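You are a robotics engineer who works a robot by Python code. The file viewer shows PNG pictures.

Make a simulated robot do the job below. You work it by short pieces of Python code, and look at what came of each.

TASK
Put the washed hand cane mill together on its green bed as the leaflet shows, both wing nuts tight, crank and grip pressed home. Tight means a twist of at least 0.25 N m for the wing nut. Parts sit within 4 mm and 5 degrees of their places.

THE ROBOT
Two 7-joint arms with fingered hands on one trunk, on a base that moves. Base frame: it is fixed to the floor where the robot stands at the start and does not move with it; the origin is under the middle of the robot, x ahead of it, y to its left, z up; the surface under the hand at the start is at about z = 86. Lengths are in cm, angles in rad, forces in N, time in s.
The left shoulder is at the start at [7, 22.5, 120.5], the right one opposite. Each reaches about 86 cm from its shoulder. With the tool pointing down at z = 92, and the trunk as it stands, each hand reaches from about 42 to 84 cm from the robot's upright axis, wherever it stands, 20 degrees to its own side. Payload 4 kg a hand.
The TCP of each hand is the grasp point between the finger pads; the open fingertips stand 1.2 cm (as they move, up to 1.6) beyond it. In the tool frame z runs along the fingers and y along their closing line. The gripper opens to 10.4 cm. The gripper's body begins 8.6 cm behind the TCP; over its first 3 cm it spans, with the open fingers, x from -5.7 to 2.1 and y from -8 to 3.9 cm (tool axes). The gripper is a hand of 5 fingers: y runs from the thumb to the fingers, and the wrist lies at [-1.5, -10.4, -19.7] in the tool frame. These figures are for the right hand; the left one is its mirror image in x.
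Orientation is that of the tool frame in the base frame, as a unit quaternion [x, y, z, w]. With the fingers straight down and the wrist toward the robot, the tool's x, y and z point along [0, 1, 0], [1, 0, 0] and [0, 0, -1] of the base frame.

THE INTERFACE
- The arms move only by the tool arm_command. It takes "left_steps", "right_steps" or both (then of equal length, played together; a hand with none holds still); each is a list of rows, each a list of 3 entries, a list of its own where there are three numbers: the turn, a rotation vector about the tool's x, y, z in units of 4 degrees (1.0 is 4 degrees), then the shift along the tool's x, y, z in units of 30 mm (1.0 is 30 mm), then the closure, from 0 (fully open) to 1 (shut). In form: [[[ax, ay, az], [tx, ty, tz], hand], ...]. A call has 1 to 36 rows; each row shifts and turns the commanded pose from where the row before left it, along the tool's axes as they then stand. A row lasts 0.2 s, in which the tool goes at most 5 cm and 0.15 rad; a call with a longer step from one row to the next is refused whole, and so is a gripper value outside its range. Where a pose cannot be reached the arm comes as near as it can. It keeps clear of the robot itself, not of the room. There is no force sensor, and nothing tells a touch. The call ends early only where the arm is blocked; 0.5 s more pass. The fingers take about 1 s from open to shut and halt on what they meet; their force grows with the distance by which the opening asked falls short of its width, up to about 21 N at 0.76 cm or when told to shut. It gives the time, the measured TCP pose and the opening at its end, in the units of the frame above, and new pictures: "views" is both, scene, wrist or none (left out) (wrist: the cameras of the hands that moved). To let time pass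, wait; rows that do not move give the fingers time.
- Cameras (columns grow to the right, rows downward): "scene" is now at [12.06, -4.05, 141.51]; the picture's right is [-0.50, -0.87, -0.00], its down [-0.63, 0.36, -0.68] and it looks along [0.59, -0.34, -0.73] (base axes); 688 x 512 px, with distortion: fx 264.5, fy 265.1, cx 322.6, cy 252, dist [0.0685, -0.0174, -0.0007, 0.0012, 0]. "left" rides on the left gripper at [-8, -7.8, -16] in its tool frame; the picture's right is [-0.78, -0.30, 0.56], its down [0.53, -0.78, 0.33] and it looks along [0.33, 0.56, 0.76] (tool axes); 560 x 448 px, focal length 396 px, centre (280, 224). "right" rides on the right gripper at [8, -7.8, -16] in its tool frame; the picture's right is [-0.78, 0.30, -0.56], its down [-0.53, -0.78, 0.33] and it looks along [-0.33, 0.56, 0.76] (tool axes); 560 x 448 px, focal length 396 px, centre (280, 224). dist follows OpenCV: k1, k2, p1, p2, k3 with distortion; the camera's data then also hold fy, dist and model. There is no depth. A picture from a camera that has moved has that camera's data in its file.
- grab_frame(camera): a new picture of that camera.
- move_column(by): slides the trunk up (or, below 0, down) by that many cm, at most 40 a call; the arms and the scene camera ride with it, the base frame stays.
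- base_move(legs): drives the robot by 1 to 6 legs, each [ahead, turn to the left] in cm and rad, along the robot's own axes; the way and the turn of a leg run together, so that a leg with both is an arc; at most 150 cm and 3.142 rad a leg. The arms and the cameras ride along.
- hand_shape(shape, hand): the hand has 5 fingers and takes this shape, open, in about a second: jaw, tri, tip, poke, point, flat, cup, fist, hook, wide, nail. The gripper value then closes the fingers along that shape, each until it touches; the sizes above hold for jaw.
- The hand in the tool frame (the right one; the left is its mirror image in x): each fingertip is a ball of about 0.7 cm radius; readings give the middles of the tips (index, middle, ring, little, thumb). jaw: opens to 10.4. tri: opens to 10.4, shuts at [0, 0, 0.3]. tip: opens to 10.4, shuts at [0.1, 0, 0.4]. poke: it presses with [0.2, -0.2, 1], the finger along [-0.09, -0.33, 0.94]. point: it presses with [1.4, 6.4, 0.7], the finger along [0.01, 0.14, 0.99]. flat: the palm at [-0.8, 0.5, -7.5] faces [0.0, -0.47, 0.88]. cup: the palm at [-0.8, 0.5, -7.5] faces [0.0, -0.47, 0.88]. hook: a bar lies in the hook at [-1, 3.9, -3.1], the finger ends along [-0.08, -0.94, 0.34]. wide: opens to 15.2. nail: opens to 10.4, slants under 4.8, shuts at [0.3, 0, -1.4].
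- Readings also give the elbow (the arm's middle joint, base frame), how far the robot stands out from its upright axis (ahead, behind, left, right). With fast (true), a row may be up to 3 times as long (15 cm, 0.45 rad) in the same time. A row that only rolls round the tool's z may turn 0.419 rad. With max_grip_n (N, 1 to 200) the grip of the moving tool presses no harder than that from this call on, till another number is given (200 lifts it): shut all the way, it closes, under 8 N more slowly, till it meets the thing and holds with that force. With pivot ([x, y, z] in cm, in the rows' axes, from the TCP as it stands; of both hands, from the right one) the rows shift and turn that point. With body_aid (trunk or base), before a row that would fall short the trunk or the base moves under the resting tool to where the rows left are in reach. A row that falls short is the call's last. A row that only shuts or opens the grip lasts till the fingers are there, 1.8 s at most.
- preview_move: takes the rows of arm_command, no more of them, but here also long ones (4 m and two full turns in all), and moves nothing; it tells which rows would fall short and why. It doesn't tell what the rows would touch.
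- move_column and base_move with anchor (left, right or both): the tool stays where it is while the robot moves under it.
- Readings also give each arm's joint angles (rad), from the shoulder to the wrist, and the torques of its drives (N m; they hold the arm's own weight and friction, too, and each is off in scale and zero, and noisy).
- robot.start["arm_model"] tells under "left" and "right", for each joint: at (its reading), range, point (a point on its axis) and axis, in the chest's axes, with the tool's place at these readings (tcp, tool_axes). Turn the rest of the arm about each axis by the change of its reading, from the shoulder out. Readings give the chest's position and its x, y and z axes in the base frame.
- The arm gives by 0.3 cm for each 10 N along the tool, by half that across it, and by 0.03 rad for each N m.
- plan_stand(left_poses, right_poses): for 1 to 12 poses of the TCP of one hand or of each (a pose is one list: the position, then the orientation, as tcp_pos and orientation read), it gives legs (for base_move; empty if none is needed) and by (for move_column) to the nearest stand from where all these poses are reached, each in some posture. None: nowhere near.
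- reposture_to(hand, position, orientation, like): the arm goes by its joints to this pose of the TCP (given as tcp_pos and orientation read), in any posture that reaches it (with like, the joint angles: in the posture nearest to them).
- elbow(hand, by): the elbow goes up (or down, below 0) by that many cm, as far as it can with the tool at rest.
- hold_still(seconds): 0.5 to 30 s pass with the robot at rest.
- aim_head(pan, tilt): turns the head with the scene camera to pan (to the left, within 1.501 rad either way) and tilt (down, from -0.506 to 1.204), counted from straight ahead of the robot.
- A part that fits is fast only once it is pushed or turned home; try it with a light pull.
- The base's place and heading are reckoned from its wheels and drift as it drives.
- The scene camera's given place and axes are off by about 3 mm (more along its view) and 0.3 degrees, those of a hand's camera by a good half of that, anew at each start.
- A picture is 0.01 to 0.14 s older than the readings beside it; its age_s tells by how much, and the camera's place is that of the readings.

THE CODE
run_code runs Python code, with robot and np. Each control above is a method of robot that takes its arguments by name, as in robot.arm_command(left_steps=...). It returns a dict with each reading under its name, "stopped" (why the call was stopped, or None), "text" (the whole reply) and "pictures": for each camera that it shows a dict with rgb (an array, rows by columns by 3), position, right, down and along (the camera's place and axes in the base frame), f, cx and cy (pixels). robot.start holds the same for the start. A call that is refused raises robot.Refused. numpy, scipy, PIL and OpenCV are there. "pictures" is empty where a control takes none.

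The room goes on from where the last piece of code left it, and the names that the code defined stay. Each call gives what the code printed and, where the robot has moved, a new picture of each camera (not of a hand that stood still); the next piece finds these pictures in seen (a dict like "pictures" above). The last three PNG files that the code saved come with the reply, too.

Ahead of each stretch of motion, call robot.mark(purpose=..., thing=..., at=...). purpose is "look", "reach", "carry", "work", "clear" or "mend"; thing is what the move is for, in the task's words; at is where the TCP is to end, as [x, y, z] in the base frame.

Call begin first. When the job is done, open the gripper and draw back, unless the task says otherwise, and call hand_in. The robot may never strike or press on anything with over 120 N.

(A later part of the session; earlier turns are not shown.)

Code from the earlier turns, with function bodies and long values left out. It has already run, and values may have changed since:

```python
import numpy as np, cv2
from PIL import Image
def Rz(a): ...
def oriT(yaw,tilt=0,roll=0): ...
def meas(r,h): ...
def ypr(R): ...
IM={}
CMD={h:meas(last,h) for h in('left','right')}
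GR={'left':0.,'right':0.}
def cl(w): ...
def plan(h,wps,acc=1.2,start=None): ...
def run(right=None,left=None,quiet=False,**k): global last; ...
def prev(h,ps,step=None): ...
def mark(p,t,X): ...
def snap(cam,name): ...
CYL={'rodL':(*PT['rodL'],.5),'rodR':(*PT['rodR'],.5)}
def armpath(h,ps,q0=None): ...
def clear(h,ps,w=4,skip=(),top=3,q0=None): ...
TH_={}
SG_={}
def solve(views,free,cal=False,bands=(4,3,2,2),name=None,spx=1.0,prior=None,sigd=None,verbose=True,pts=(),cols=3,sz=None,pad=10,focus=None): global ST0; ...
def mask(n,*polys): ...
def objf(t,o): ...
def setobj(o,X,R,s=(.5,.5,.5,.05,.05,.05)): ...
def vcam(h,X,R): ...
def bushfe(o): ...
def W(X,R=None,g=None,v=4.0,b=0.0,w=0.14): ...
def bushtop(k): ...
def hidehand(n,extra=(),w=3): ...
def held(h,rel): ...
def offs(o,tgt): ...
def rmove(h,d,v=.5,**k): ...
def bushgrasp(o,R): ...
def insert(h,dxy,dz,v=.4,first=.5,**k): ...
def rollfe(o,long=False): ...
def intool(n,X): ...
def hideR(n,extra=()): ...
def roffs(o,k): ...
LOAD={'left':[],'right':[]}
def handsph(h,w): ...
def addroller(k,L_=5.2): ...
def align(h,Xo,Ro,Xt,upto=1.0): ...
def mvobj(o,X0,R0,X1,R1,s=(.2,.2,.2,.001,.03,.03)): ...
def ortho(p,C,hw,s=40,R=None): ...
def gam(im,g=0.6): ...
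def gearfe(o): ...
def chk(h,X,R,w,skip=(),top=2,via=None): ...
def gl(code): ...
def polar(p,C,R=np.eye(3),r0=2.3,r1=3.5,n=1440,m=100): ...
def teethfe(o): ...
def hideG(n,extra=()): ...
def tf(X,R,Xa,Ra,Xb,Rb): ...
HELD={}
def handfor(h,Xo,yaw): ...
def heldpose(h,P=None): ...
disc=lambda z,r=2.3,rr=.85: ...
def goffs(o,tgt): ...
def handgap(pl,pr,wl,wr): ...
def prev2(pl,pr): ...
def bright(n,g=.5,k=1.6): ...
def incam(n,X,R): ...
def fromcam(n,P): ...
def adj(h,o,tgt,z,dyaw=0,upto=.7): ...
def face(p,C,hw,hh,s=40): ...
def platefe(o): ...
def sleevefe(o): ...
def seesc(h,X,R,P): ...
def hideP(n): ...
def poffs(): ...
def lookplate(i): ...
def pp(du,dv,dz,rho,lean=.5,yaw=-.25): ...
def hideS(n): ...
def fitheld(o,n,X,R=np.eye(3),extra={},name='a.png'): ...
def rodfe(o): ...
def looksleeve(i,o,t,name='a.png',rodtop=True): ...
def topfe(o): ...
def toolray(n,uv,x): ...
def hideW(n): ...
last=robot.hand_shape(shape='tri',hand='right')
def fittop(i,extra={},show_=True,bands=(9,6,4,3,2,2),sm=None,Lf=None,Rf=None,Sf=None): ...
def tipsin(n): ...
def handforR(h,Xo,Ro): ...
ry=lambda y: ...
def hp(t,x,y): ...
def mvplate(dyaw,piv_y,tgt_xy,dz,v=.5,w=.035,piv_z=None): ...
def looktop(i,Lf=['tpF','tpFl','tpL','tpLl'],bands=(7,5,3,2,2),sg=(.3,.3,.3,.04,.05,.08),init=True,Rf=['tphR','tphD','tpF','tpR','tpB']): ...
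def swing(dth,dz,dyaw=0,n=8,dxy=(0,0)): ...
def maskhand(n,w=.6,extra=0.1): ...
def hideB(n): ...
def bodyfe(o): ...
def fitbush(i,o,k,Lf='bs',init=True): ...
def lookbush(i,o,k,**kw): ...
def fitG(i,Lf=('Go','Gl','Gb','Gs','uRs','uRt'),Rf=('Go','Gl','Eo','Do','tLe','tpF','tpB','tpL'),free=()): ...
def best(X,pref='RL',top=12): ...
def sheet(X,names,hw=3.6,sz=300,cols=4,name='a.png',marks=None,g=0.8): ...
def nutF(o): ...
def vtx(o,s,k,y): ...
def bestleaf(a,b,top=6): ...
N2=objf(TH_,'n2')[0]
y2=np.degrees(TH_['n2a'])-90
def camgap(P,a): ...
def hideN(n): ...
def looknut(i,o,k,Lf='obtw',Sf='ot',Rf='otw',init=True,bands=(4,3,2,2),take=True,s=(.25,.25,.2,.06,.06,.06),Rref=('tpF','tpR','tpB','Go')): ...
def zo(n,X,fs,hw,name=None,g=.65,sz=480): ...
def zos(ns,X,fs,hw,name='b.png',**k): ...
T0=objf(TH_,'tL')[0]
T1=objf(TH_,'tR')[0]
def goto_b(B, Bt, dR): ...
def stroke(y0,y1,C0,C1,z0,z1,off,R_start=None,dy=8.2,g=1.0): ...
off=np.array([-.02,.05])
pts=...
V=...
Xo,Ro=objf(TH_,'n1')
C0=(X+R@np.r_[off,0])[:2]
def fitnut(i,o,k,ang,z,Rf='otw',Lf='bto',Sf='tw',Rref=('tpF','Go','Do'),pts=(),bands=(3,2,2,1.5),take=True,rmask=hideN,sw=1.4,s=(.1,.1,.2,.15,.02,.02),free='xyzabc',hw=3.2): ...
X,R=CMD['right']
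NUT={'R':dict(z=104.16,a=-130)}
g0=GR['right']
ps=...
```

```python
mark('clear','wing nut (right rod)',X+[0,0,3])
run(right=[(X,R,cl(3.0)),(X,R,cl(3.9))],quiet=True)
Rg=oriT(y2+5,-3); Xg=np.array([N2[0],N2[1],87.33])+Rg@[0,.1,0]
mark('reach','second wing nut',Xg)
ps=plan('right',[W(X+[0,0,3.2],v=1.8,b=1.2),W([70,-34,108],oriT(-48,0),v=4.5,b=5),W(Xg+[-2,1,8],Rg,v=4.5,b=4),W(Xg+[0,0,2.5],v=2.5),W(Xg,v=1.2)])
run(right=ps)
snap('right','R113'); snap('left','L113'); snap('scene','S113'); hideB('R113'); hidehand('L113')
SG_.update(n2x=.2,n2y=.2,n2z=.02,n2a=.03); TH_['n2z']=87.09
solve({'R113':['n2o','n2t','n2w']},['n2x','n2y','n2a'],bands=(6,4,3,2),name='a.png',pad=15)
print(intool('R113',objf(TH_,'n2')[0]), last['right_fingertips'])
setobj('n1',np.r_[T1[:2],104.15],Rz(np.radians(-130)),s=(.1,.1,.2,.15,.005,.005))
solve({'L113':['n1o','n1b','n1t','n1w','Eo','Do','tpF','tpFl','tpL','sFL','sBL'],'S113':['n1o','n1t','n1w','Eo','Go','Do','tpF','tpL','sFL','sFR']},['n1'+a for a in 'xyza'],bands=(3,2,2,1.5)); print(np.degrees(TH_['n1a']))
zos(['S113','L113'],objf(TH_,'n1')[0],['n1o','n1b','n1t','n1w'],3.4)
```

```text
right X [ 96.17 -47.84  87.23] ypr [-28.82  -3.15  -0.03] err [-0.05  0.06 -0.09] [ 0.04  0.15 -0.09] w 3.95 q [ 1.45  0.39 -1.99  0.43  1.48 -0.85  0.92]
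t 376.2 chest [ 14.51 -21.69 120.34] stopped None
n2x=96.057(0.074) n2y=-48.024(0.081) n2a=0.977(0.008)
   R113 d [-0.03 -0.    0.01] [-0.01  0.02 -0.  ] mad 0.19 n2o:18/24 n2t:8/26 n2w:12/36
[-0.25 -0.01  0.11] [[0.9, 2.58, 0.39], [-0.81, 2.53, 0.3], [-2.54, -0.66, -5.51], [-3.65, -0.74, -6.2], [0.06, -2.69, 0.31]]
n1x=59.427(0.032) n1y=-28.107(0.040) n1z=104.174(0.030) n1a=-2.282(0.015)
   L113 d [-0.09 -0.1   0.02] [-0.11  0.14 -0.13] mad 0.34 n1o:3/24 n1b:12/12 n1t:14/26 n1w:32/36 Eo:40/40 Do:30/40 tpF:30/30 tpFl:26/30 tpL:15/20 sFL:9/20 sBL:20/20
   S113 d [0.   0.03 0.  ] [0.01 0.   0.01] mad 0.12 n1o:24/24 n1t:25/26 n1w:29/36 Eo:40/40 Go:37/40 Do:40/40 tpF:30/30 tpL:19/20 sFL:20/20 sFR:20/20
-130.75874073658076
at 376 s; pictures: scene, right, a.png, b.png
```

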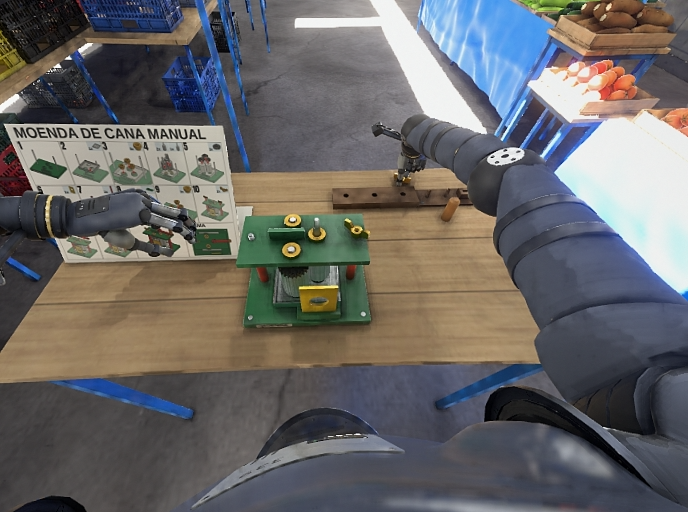

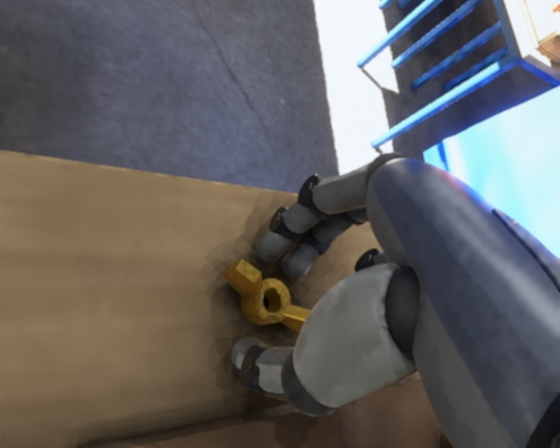

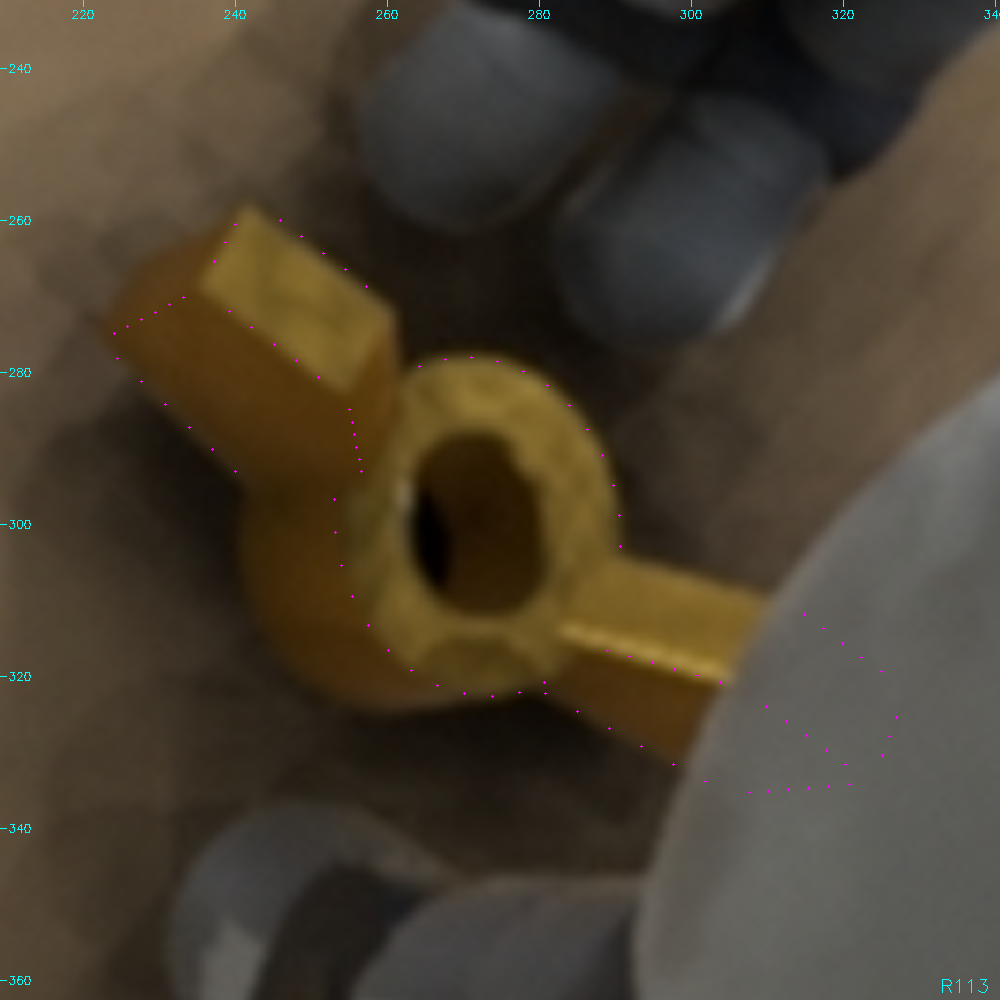

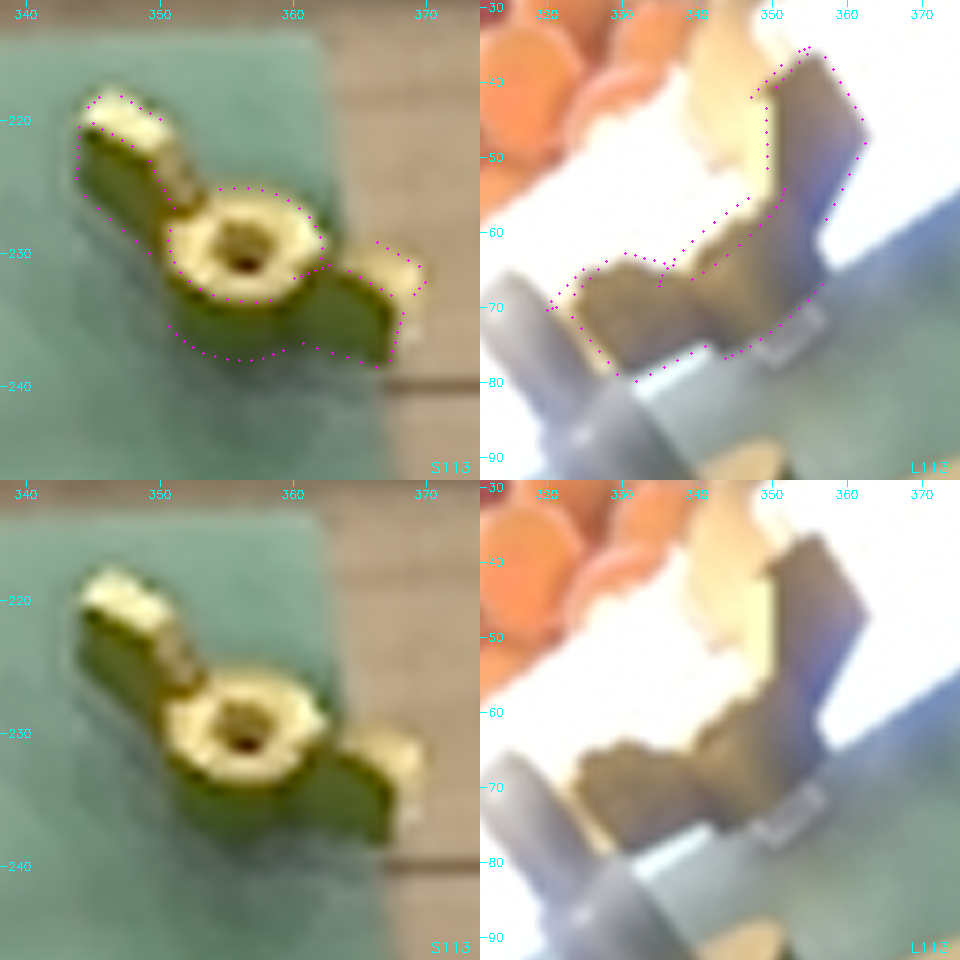

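```python
NUT['R']=dict(z=104.17,a=-130.8)
X,R=CMD['right']; Xn=X+R@[-.2,.05,0]*[1,1,0]
run(right=[(Xn,R,GR['right']),(Xn,R,1.0),(Xn,R,1.0)],max_grip_n=9); print(last['right_fingertips'])
HELD['right']=(np.array([-.05,.08,.2]),meas(last,'right')[1].T@Rz(TH_['n2a'])); LOAD['right']=[(0,-.1,.9,1.1),(2,-.1,0,.9),(-2,-.1,0,.9)]
mark('carry','second wing nut (left rod)',T0+[0,0,1.2])
rmove('right',[0,0,2.5],v=1.0); print(last['right_fingertips'])
snap('right','R114'); hideN('R114'); setobj('n2',*heldpose('right'),s=(.2,.2,.15,.1,.08,.08))
solve({'R114':['n2o','n2t','n2w']},['n2'+a for a in 'xyzabc'],bands=(5,4,3,2),name='a.png',pad=15)
print(intool('R114',objf(TH_,'n2')[0]),np.degrees([TH_['n2'+a] for a in 'abc']))
```

```text
right X [ 96.14 -47.96  87.38] ypr [-28.82  -3.15  -0.03] err [-0.03  0.14  0.06] [ 0.04  0.15 -0.09] w 1.51 q [ 1.45  0.39 -1.99  0.43  1.48 -0.85  0.92]
t 378.3 chest [ 14.48 -21.69 120.34] stopped None
[[0.95, 1.53, 0.41], [-0.87, 1.31, 0.39], [-2.55, -0.74, -5.79], [-3.69, -0.74, -6.48], [-0.05, -1.38, 0.23]]
right X [ 96.22 -48.01  89.67] ypr [-28.82  -3.15  -0.03] err [ 0.04  0.1  -0.15] [ 0.04  0.15 -0.09] w 1.38 q [ 1.5   0.43 -2.03  0.52  1.48 -0.88  0.96]
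t 379.4 chest [ 14.56 -21.66 120.89] stopped None
[[0.93, 1.45, 0.35], [-0.87, 1.13, 0.41], [-2.46, -0.5, -6.47], [-3.76, -0.52, -7.02], [0.06, -1.55, 0.25]]
n2x=96.156(0.076) n2y=-48.038(0.100) n2z=89.450(0.121) n2a=0.935(0.013) n2b=0.009(0.022) n2c=0.032(0.016)
   R114 d [ 0.01 -0.01  0.  ] [-0.01 -0.    0.  ] mad 0.30 n2o:14/24 n2t:9/26 n2w:15/36
[-0.06 -0.04  0.23] [53.58  0.54  1.84]
at 379 s; pictures: scene, right, a.png
```

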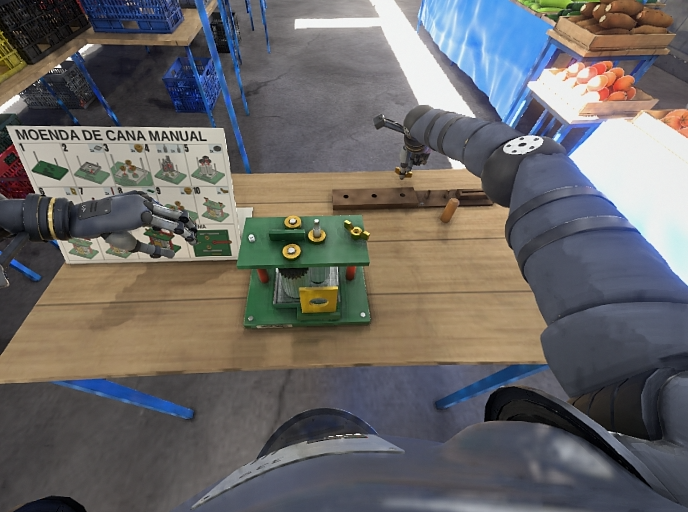

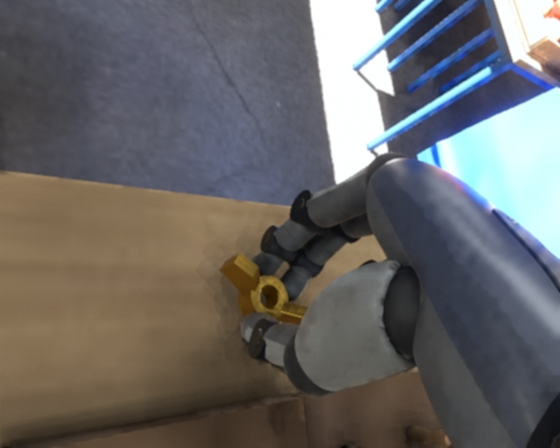

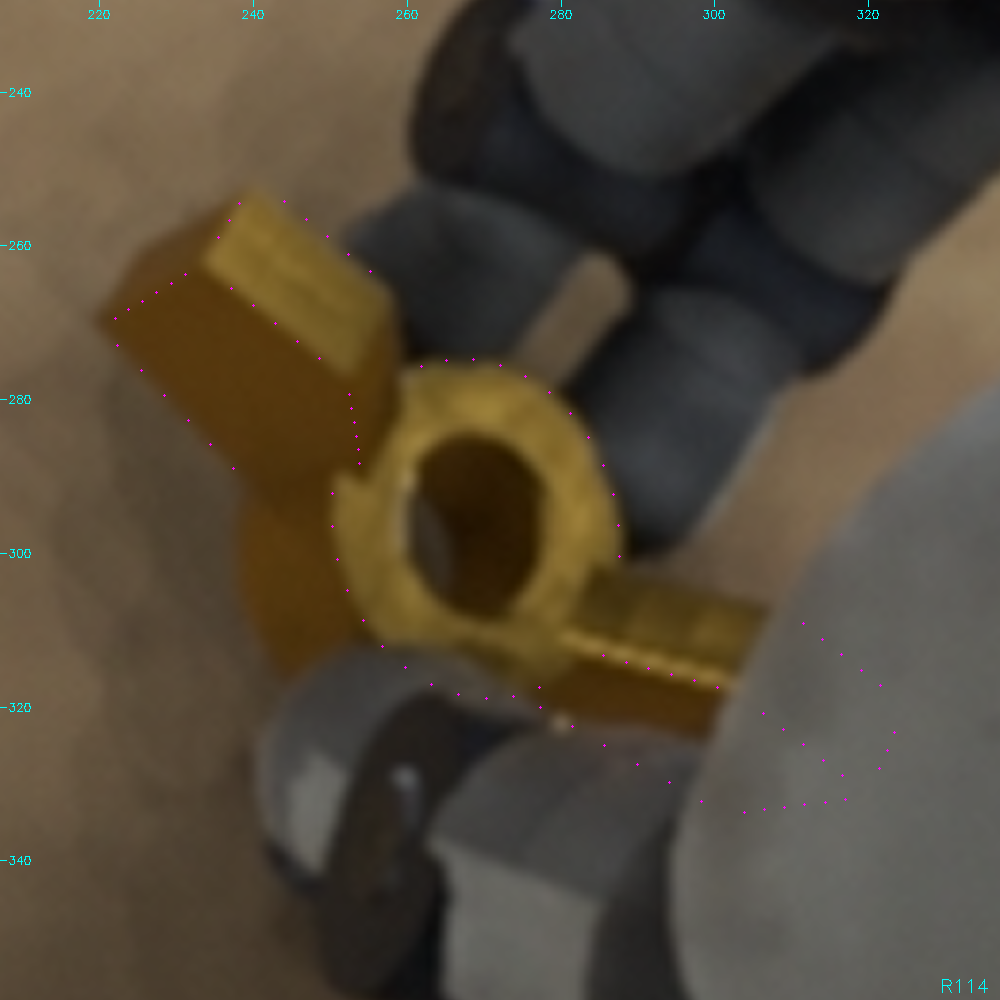

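```python
Xt,Rt=meas(last,'right'); Xo,Ro=objf(TH_,'n2'); HELD['right']=(np.array([.1,.05,.2]),Rt.T@Ro)
Xh,Rh=handfor('right',T0+[0,0,.5+TH_['Nh']],125); print(ypr(Rh)); X,R=CMD['right']
ps=plan('right',[W(X+[-3,1,9],oriT(-20,-3),v=3.5,b=4),W([76,-30,111],oriT(45,-3),v=4,b=6),W([62,-11,111],oriT(118,-3),v=4,b=3),W(Xh+[0,0,2.5],Rh,v=3,b=2),W(Xh,v=1.2)])
print(clear('right',ps,1.2,skip=['rodL']+[k for k in CYL if k.startswith('top')],top=4)); 
p2=[(T0+[0,0,1.0],oriT(y,0),1) for y in range(117,-31,-8)]
prev('right',ps+p2); print(handgap([CMD['left']+(0,)]*len(ps+p2),ps+p2,3.6,1.5))
print(clear('right',p2,1.2,skip=['rodL']+[k for k in CYL if k.startswith('top')],top=4,q0=armpath('right',ps)[-1][0]))
```

```text
[125.    -1.26   0.26]
([('rib7', (2.2, 25, [0, -1, 0])), ('rib6', (2.9, 25, [2, 0, 0])), ('rib5', (3.6, 25, [2, 0, 0])), ('rib4', (4.3, 25, [2, 0, 0]))], 'IK ok', [1.68, 0.31, -1.59, 1.5, 2.16, -1.18, -0.91], 'elbow', [58.0, -45.0, 124.0])
right 45 rows: ['every row is in reach']
[47.6, 47.6, 46.9, 45.2, 42.9, 40.5, 38.5, 36.8, 35.6, 34.8, 34.1, 33.2, 30.7, 27.9, 25.1, 22.3, 19.7, 17.1, 14.7, 12.5, 10.3, 8.1, 5.9, 4.9, 4.5, 4.4, 4.4, 4.5, 4.6, 4.5, 4.5, 4.6, 4.8, 5.1, 5.4, 5.8, 6.2, 6.4, 6.3, 6.3, 6.3, 6.4, 5.8, 5.2, 4.8]
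([('rib7', (0.9, 14, [-2, 0, 0])), ('rib6', (1.7, 14, [-2, 0, 0])), ('rib5', (2.4, 14, [-2, 0, 0])), ('rib4', (2.8, 18, [-4, 2, -4]))], 'IK ok', [2.13, -0.11, -1.99, 1.71, 1.62, -1.51, 2.34], 'elbow', [52.0, -33.0, 138.0])
at 379 s; pictures: scene
```

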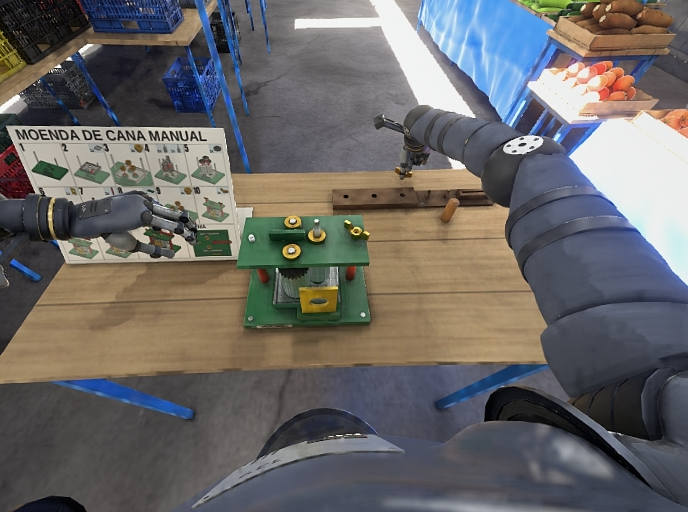

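```python
mark('carry','second wing nut (left rod)',Xh)
run(right=ps); print(last['right_joint torques'],last['right_fingertips'])
looknut(115,'n2','L',Rref=('tpF','tpL','sFL','Eo')); zos(['R115','S115','L115'],T0+[0,0,1.2],['n2o','n2b','n2t','n2w','tLs','tLd'],3.0)
```

```text
right X [ 59.31  -8.2  105.44] ypr [125.23  -0.98   0.56] err [-0.11 -0.06  0.03] [0.06 0.4  0.22] w 1.36 q [ 1.68  0.31 -1.58  1.5   2.16 -1.19 -0.91]
t 384.9 chest [ 14.61 -21.64 120.83] stopped None
[17.18, 1.06, 8.61, -0.9, 0.56, 0.45, 0.02] [[0.93, 1.45, 0.35], [-0.87, 1.13, 0.41], [-2.5, -0.35, -6.58], [-3.7, -0.6, -7.12], [-0.08, -1.44, 0.27]]
n2x=58.954(0.018) n2y=-8.286(0.020) n2z=105.358(0.017) n2a=-2.642(0.008) n2b=-0.001(0.007) n2c=0.008(0.013)
   R115 d [-0.11 -0.02 -0.03] [0.1  0.03 0.03] mad 0.46 n2o:10/24 n2t:11/26 n2w:14/36 tpF:5/30 tpL:0/20 sFL:19/20 Eo:40/40
   S115 d [0.   0.03 0.  ] [ 0.   -0.01 -0.04] mad 0.20 n2o:7/24 n2t:19/26 Eo:40/40 Go:35/40 tpF:27/30 tpB:22/30 tpL:12/20 tpR:17/20 sFL:20/20 sFR:20/20
   L115 d [-0.07 -0.1   0.04] [-0.12  0.15 -0.13] mad 0.32 n2o:7/24 n2b:7/12 n2t:21/26 n2w:25/36 Eo:40/40 Do:14/40 tpF:29/30 tpFl:26/30 tpL:15/20 sFL:9/20 sBL:19/20
bottom-rodtop [-0.35 -0.14  0.65] axis [-0.14  0.42] wing -151.3810340949423 held [0.34 0.13 0.08]
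at 385 s; pictures: scene, right, a.png, b.png
```

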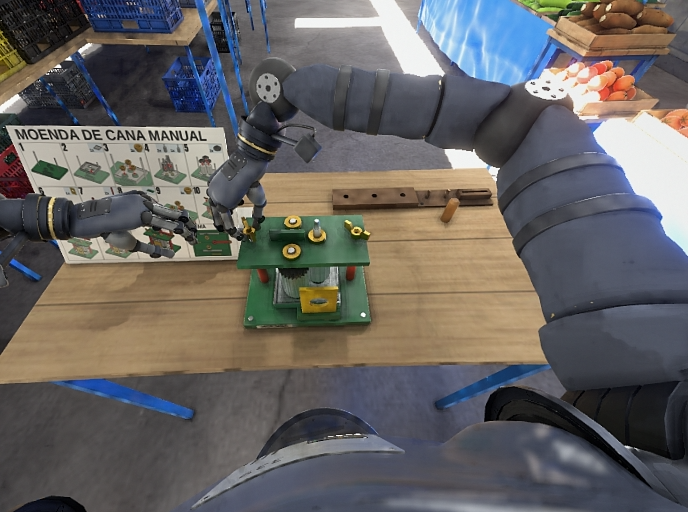

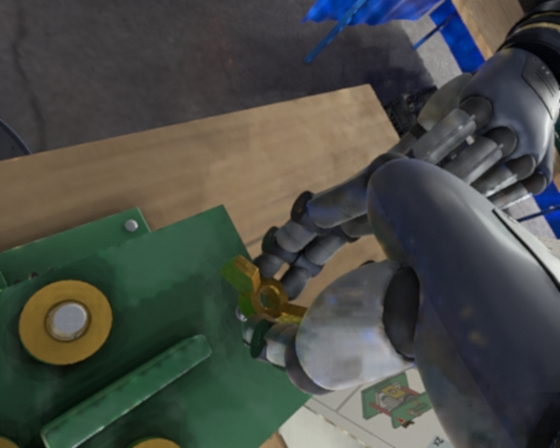

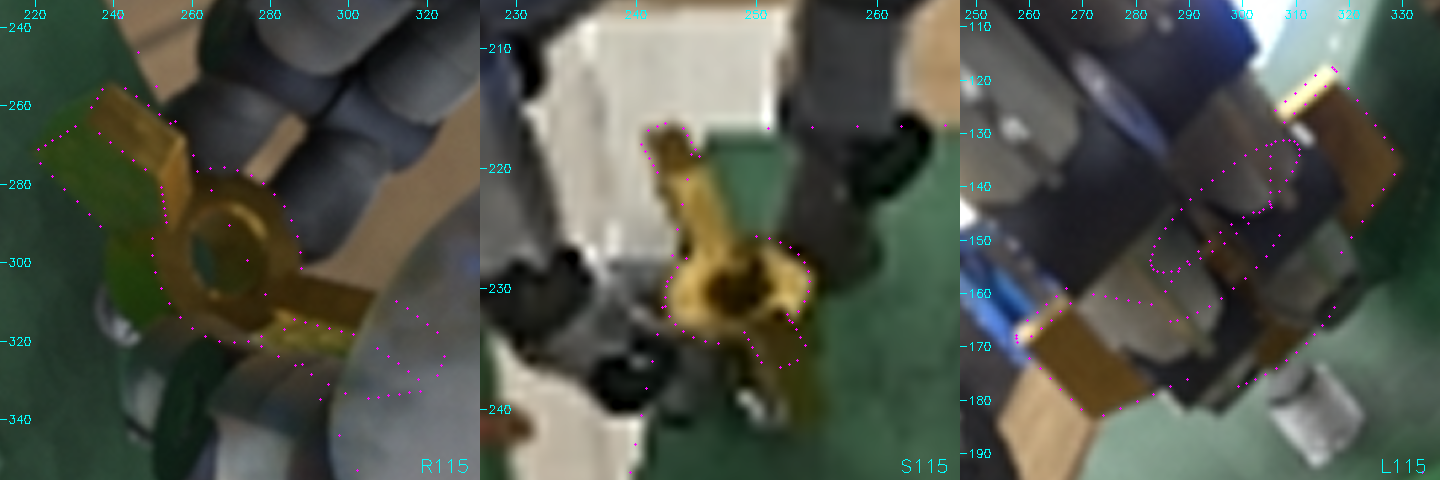

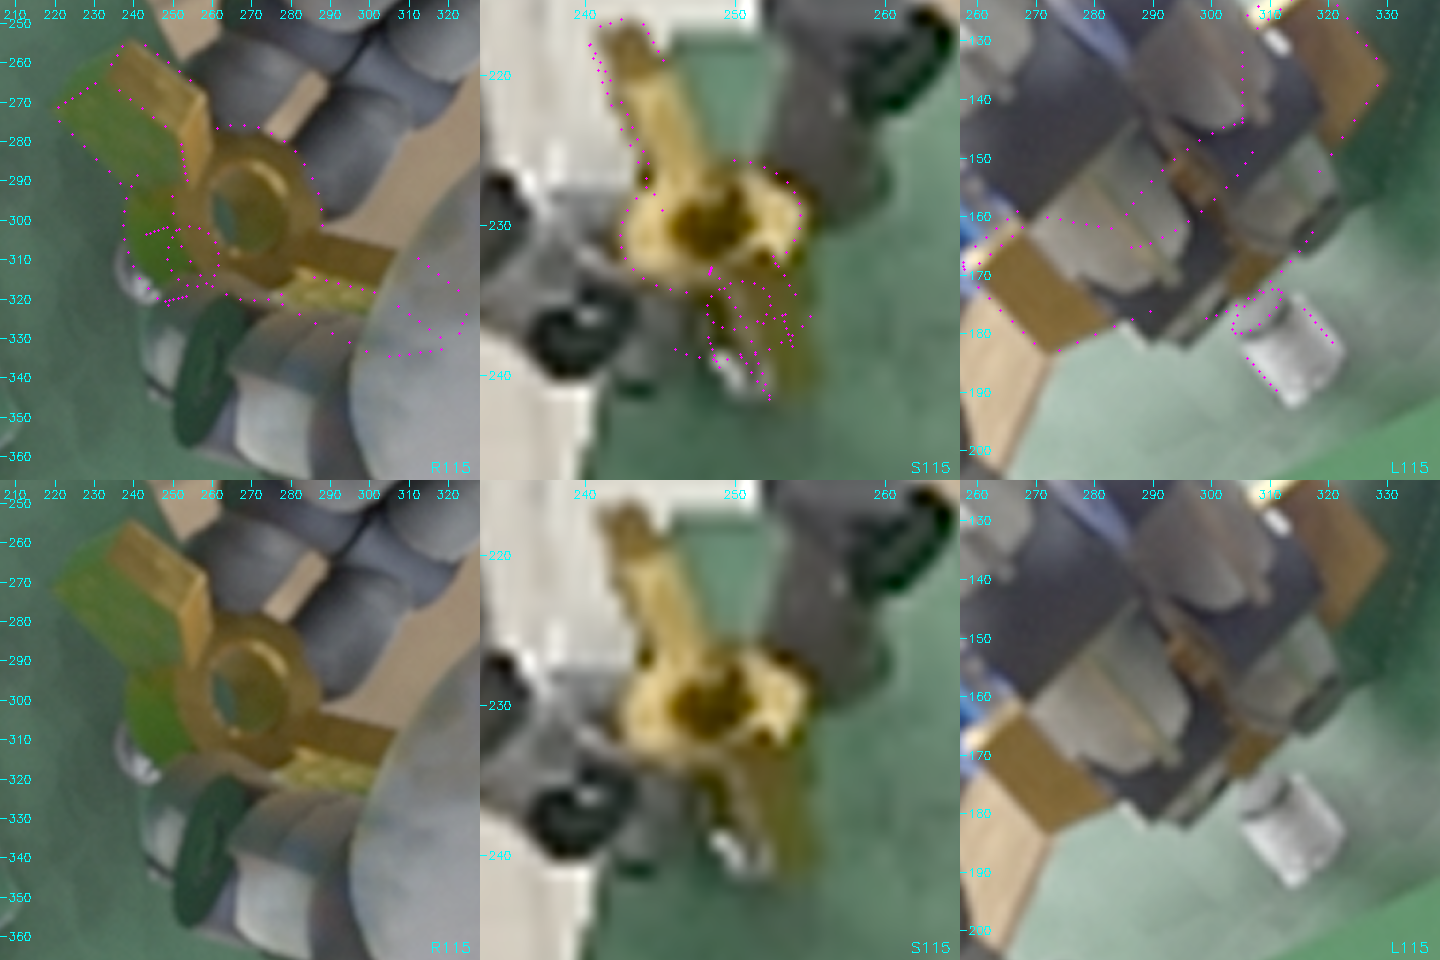

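```python
X,R=CMD['right']
run(right=plan('right',[W(X+[.32,.14,-.25],v=.5),W(X+[.32,.14,-.98],v=.25)])); print(last['right_joint torques'],last['right_fingertips'])
looknut(116,'n2','L',Rref=('tpF','sFL','Eo')); zos(['R116','S116','L116'],T0+[0,0,.8],['n2o','n2b','n2t','n2w','tLs','tLd'],3.0)
```

```text
right X [ 59.68  -7.87 104.44] ypr [125.34  -1.1    0.57] err [-0.06  0.13  0.01] [-0.04  0.34  0.33] w 1.3 q [ 1.66  0.3  -1.58  1.48  2.15 -1.19 -0.93]
t 386.1 chest [ 14.57 -21.69 120.83] stopped None
[17.27, 0.37, 8.61, -0.92, 0.52, 0.6, 0.0] [[0.93, 1.45, 0.35], [-0.93, 1.24, 0.36], [-2.5, -0.35, -6.58], [-3.7, -0.6, -7.12], [-0.08, -1.44, 0.27]]
n2x=59.279(0.017) n2y=-8.166(0.019) n2z=104.360(0.017) n2a=-2.620(0.007) n2b=-0.021(0.006) n2c=0.041(0.013)
   R116 d [-0.15 -0.01 -0.07] [ 0.09 -0.   -0.04] mad 0.31 n2o:11/24 n2t:10/26 n2w:21/36 tpF:4/30 sFL:20/20 Eo:40/40
   S116 d [ 0.    0.03 -0.02] [ 0.   -0.01 -0.02] mad 0.18 n2o:10/24 n2t:25/26 Eo:40/40 Go:36/40 tpF:28/30 tpB:22/30 tpL:11/20 tpR:15/20 sFL:20/20 sFR:20/20
   L116 d [-0.07 -0.1   0.04] [-0.14  0.16 -0.13] mad 0.32 n2o:4/24 n2b:7/12 n2t:22/26 n2w:27/36 Eo:40/40 Do:8/40 tpF:29/30 tpFl:28/30 tpL:15/20 sFL:8/20 sBL:20/20
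bottom-rodtop [-0.03 -0.06 -0.35] axis [-0.14  2.63] wing -150.09653412198784 held [ 0.5  -0.01  0.09]
at 386 s; pictures: scene, right, a.png, b.png
```

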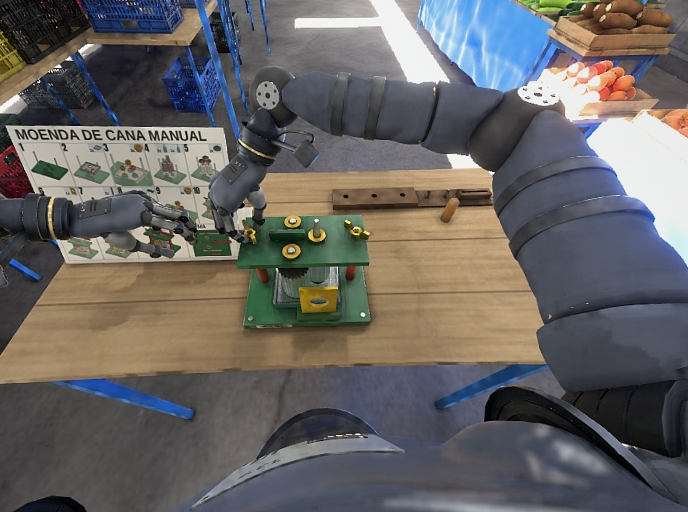

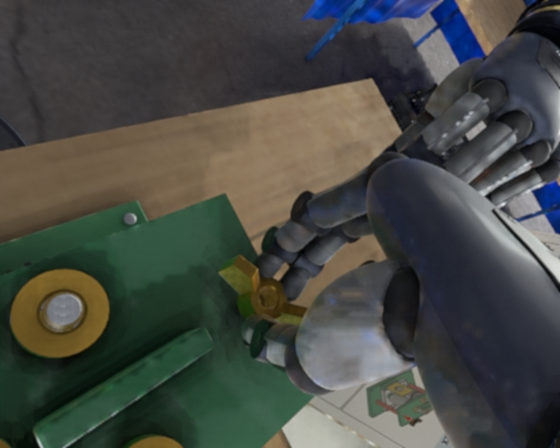

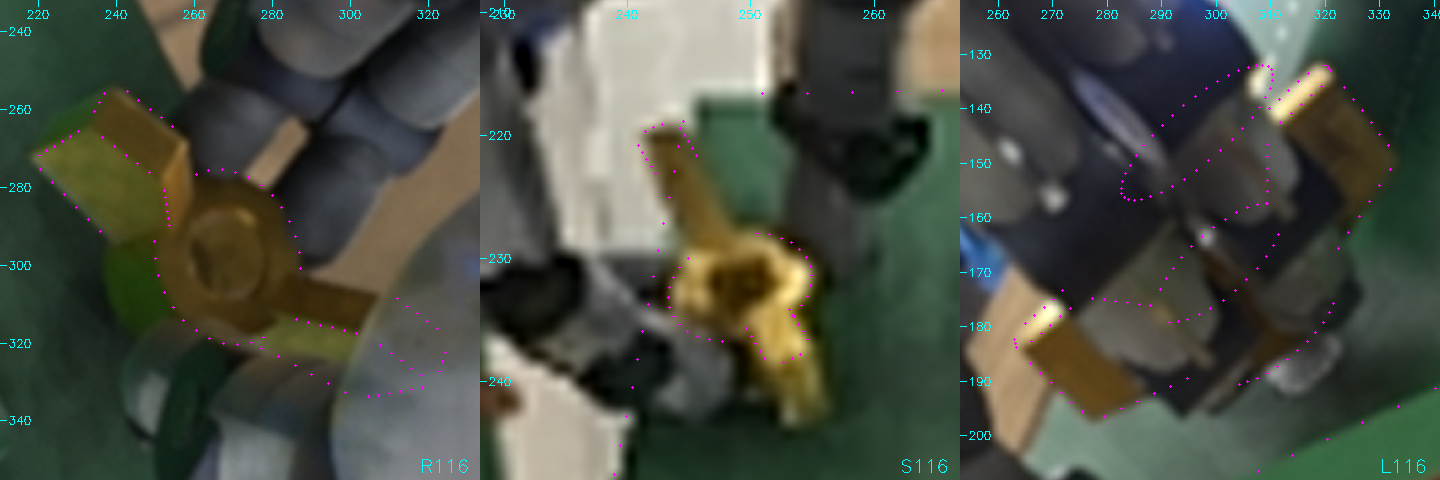

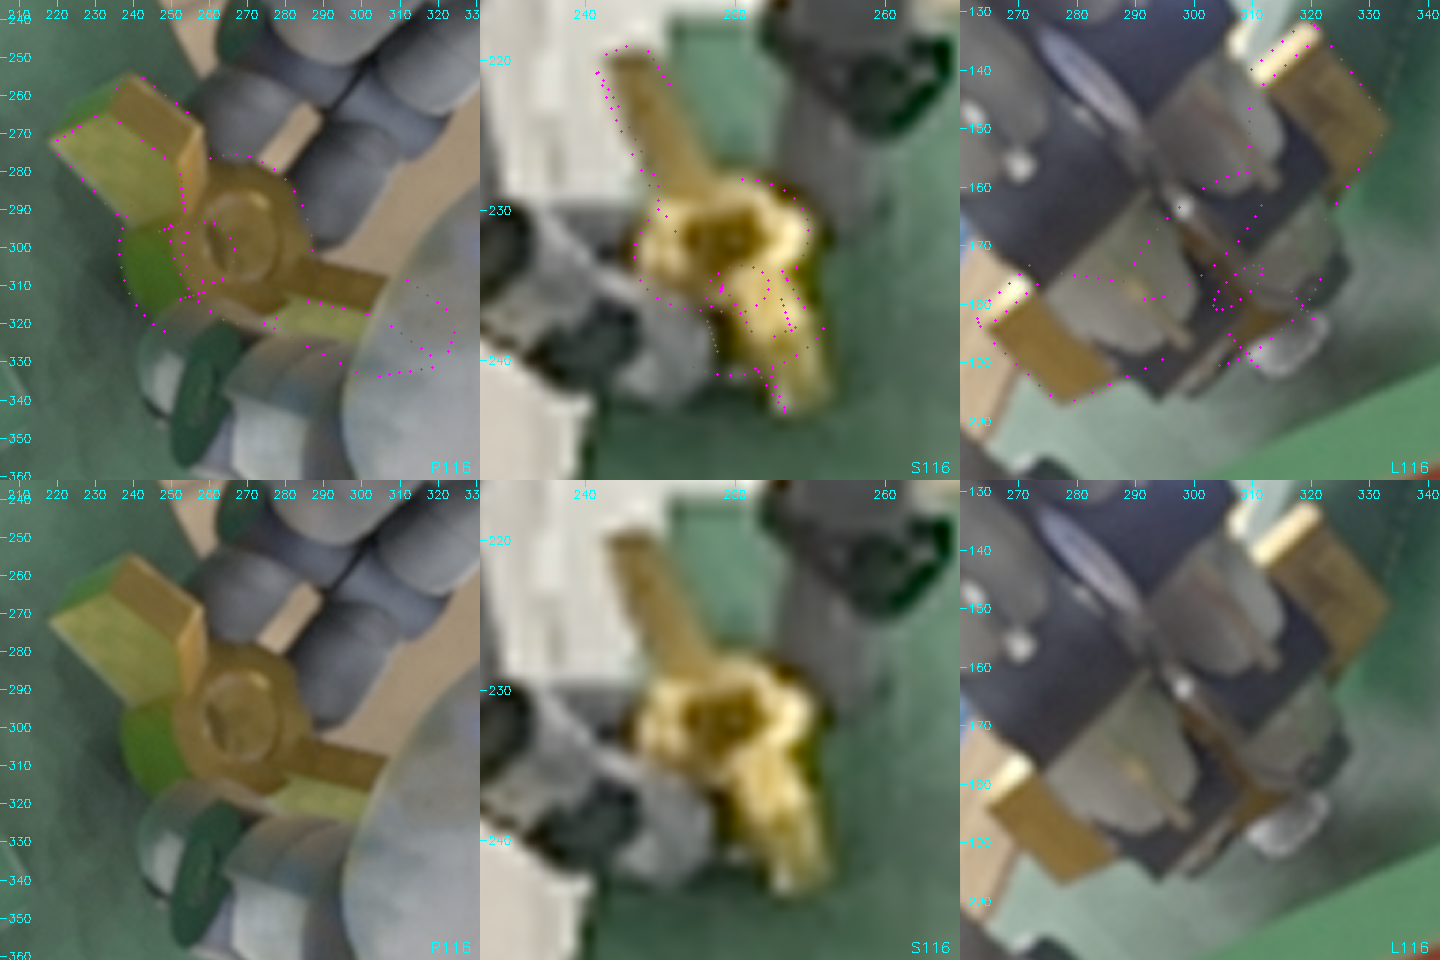

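```python
X,R=CMD['right']; off=np.array([.3,.02]); C0=(X+R@np.r_[off,0])[:2]; print(C0)
mark('work','second wing nut (left rod)',X-[0,0,.2])
ps=stroke(125,-20,C0,T0[:2]+[.11,-.02],X[2]-.06,X[2]-.24,off); ps+=[(ps[-1][0]+[0,0,.18],ps[-1][1],1.0),(ps[-1][0]+[0,0,.36],ps[-1][1],1.0)]
run(right=ps); print(last['right_joint torques'],last['right_fingertips'])
fitnut(117,'n2','L',-150-142,104.17,Rref=('tpF','Do','tpB','tpL'))
```

```text
[59.48 -8.16]
right X [ 59.28  -8.43 104.44] ypr [-19.9   -0.21   0.09] err [-0.02  0.02 -0.11] [0.16 0.17 0.1 ] w 1.32 q [ 2.04 -0.02 -1.88  1.77  1.48 -1.58  2.26]
t 390.8 chest [ 14.63 -21.61 120.49] stopped None
[16.74, 4.35, 7.6, -3.3, -0.78, -0.82, 0.09] [[0.93, 1.55, 0.44], [-0.93, 1.14, 0.27], [-2.5, -0.35, -6.58], [-3.7, -0.6, -7.12], [-0.07, -1.54, 0.2]]
n2x=59.353(0.025) n2y=-8.161(0.025) n2z=104.133(0.025) n2a=1.274(0.007) n2b=-0.001(0.008) n2c=0.006(0.010)
   R117 d [0.03 0.04 0.06] [ 0.02 -0.02 -0.01] mad 0.24 n2o:12/24 n2t:13/26 n2w:25/36 tpF:0/30 Do:0/40 tpB:5/30 tpL:16/20
   L117 d [-0.02 -0.    0.04] [-0.04  0.05 -0.09] mad 0.29 n2b:8/12 n2t:13/26 n2o:15/24 Eo:40/40 Do:11/40 tpF:30/30 tpFl:27/30 tpL:15/20 sFL:6/20 sBL:20/20
   S117 d [0.   0.03 0.01] [ 0.01  0.   -0.02] mad 0.18 n2t:11/26 n2w:25/36 Eo:40/40 Go:35/40 Do:40/40 tpF:30/30 tpL:17/20 sFL:20/20 sFR:20/20
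top z 104.133 off [ 0.04 -0.  ] axis [ 0.3  -0.17] wing 73.01495789646108
at 391 s; pictures: scene, right, b.png
```

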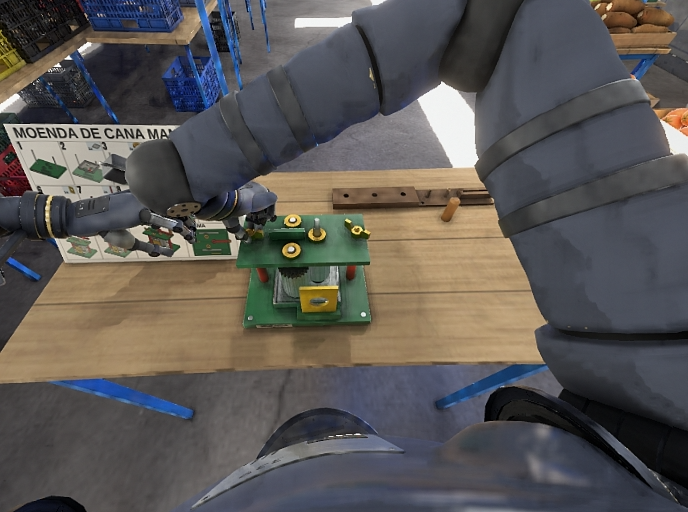

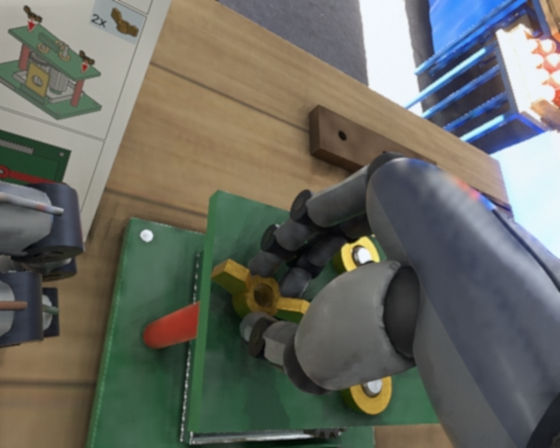

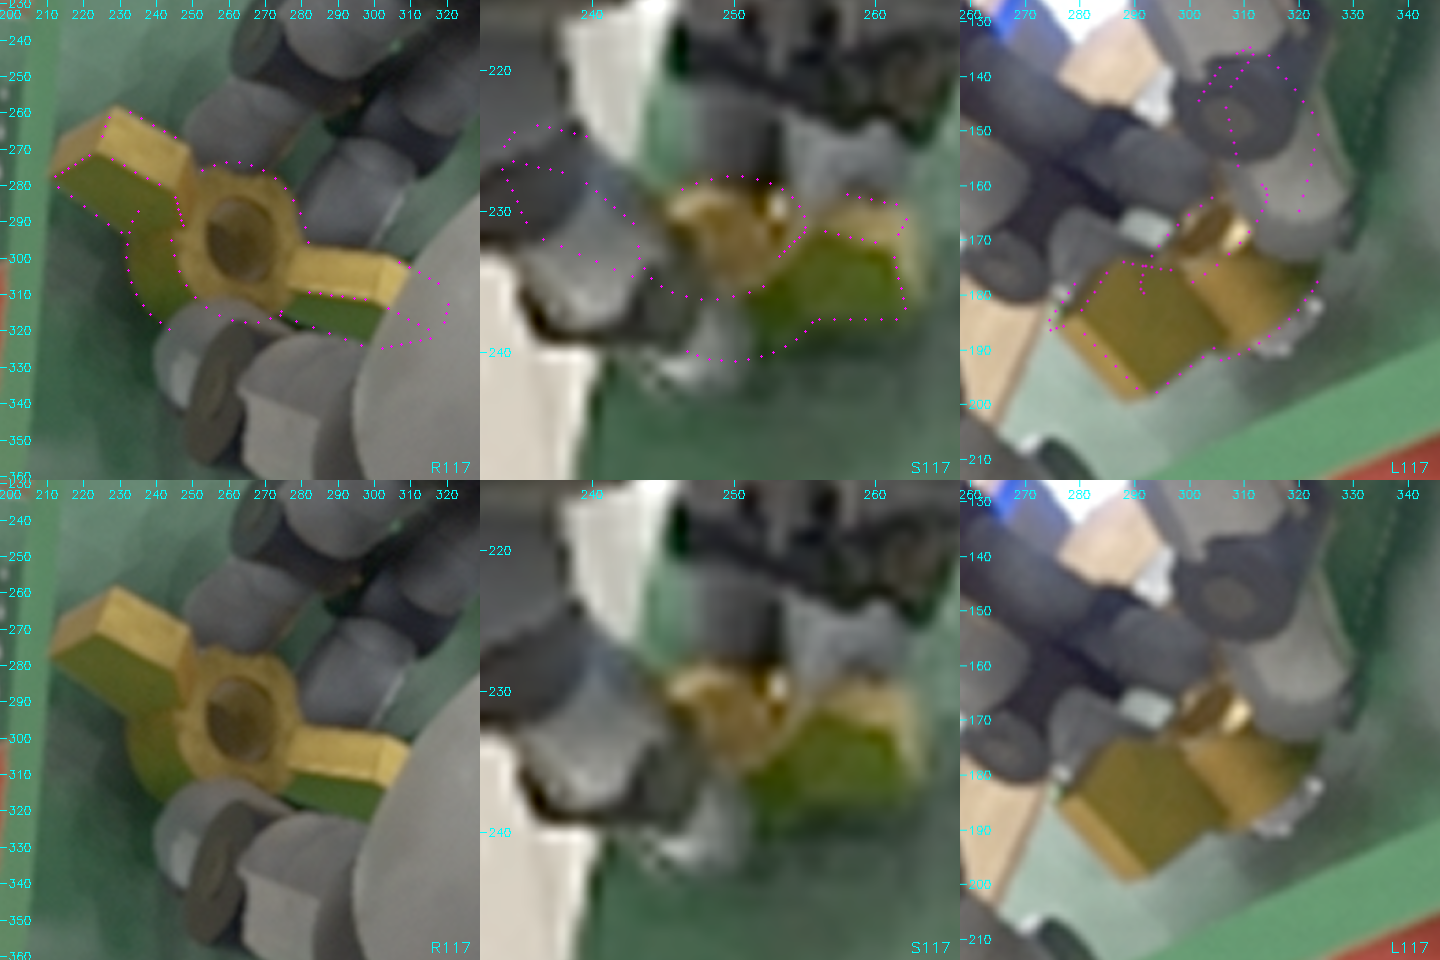

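```python
NUT['L']=dict(z=104.13,a=73.0); CYL['nutL']=(59.33,-8.16,105.2,2.75); LOAD['right']=[]
X,R=CMD['right']; Xp=np.array([59.4,-8.9,109.0]); Rp=oriT(70,10)
mark('clear','second wing nut (left rod)',Xp)
run(right=[(X,R,cl(3.0)),(X,R,cl(3.8))],quiet=True)
ps=plan('right',[W(X+[0,0,2.8],v=1.6,b=.8),W(Xp,Rp,v=3,w=.145)])
print(clear('right',ps,3.8,skip=['rodL','nutL']+[k for k in CYL if k.startswith('top')],top=3),min(handgap([CMD['left']+(0,)]*len(ps),ps,3.6,3.8)))
run(right=ps)
mark('reach','second wing nut (left rod)',T0+[0,0,1.2])
last=robot.hand_shape(shape='poke',hand='right'); GR['right']=0; print(last['right_fingertips'],last['right_grip_width'],last['right_joint torques'])
snap('right','R118'); snap('left','L118'); snap('scene','S118'); hidehand('L118')
setobj('n2',np.r_[T0[:2],104.13],Rz(np.radians(73)),s=(.1,.1,.2,.15,.005,.005))
solve({'L118':['n2o','n2b','n2t','n2w','Eo','tpF','tpFl','tpL','sFL','sBL'],'S118':['n2o','n2t','n2w','Eo','Go','tpF','tpL','sFL','sFR']},['n2'+a for a in 'xyza'],bands=(3,2,2,1.5)); print(np.degrees(TH_['n2a']))
zos(['S118','L118'],objf(TH_,'n2')[0],['n2o','n2b','n2t','n2w'],3.4); Image.fromarray(IM['L118']['rgb']).save('c.png')
```

```text
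([('rib7', (2.0, 0, [-1, 3, 0])), ('rib6', (2.5, 0, [-1, 3, 0])), ('rib5', (3.2, 0, [-1, 3, 0]))], 'IK ok', [2.01, 0.52, -1.86, 2.01, 1.44, -0.62, 0.61], 'elbow', [54.0, -53.0, 132.0]) 6.3
right X [ 59.26  -8.82 109.07] ypr [70.1  10.08 -0.13] err [-0.14  0.08  0.07] [ 0.03 -0.14  0.07] w 3.76 q [ 1.99  0.53 -1.84  2.02  1.43 -0.64  0.62]
t 396.0 chest [ 14.45 -21.73 120.46] stopped None
[[0.22, 0.21, 0.45], [-0.9, -0.32, -4.52], [-2.52, -0.74, -5.23], [-3.78, -0.83, -5.64], [0.99, 0.02, -3.85]] 0.01 [14.74, 0.45, 7.84, -2.92, -0.22, 0.61, -0.03]
n2x=59.276(0.029) n2y=-8.193(0.034) n2z=104.154(0.024) n2a=1.271(0.009)
   L118 d [ 0.02 -0.05  0.04] [-0.11 -0.01 -0.14] mad 0.27 n2o:21/24 n2b:11/12 n2t:16/26 n2w:33/36 Eo:40/40 tpF:29/30 tpFl:27/30 tpL:15/20 sFL:9/20 sBL:20/20
   S118 d [0.   0.03 0.  ] [0.   0.01 0.01] mad 0.17 n2o:22/24 n2t:21/26 n2w:33/36 Eo:40/40 Go:37/40 tpF:30/30 tpL:18/20 sFL:20/20 sFR:20/20
72.7972336812864
at 398 s; pictures: scene, right, b.png, c.png
```

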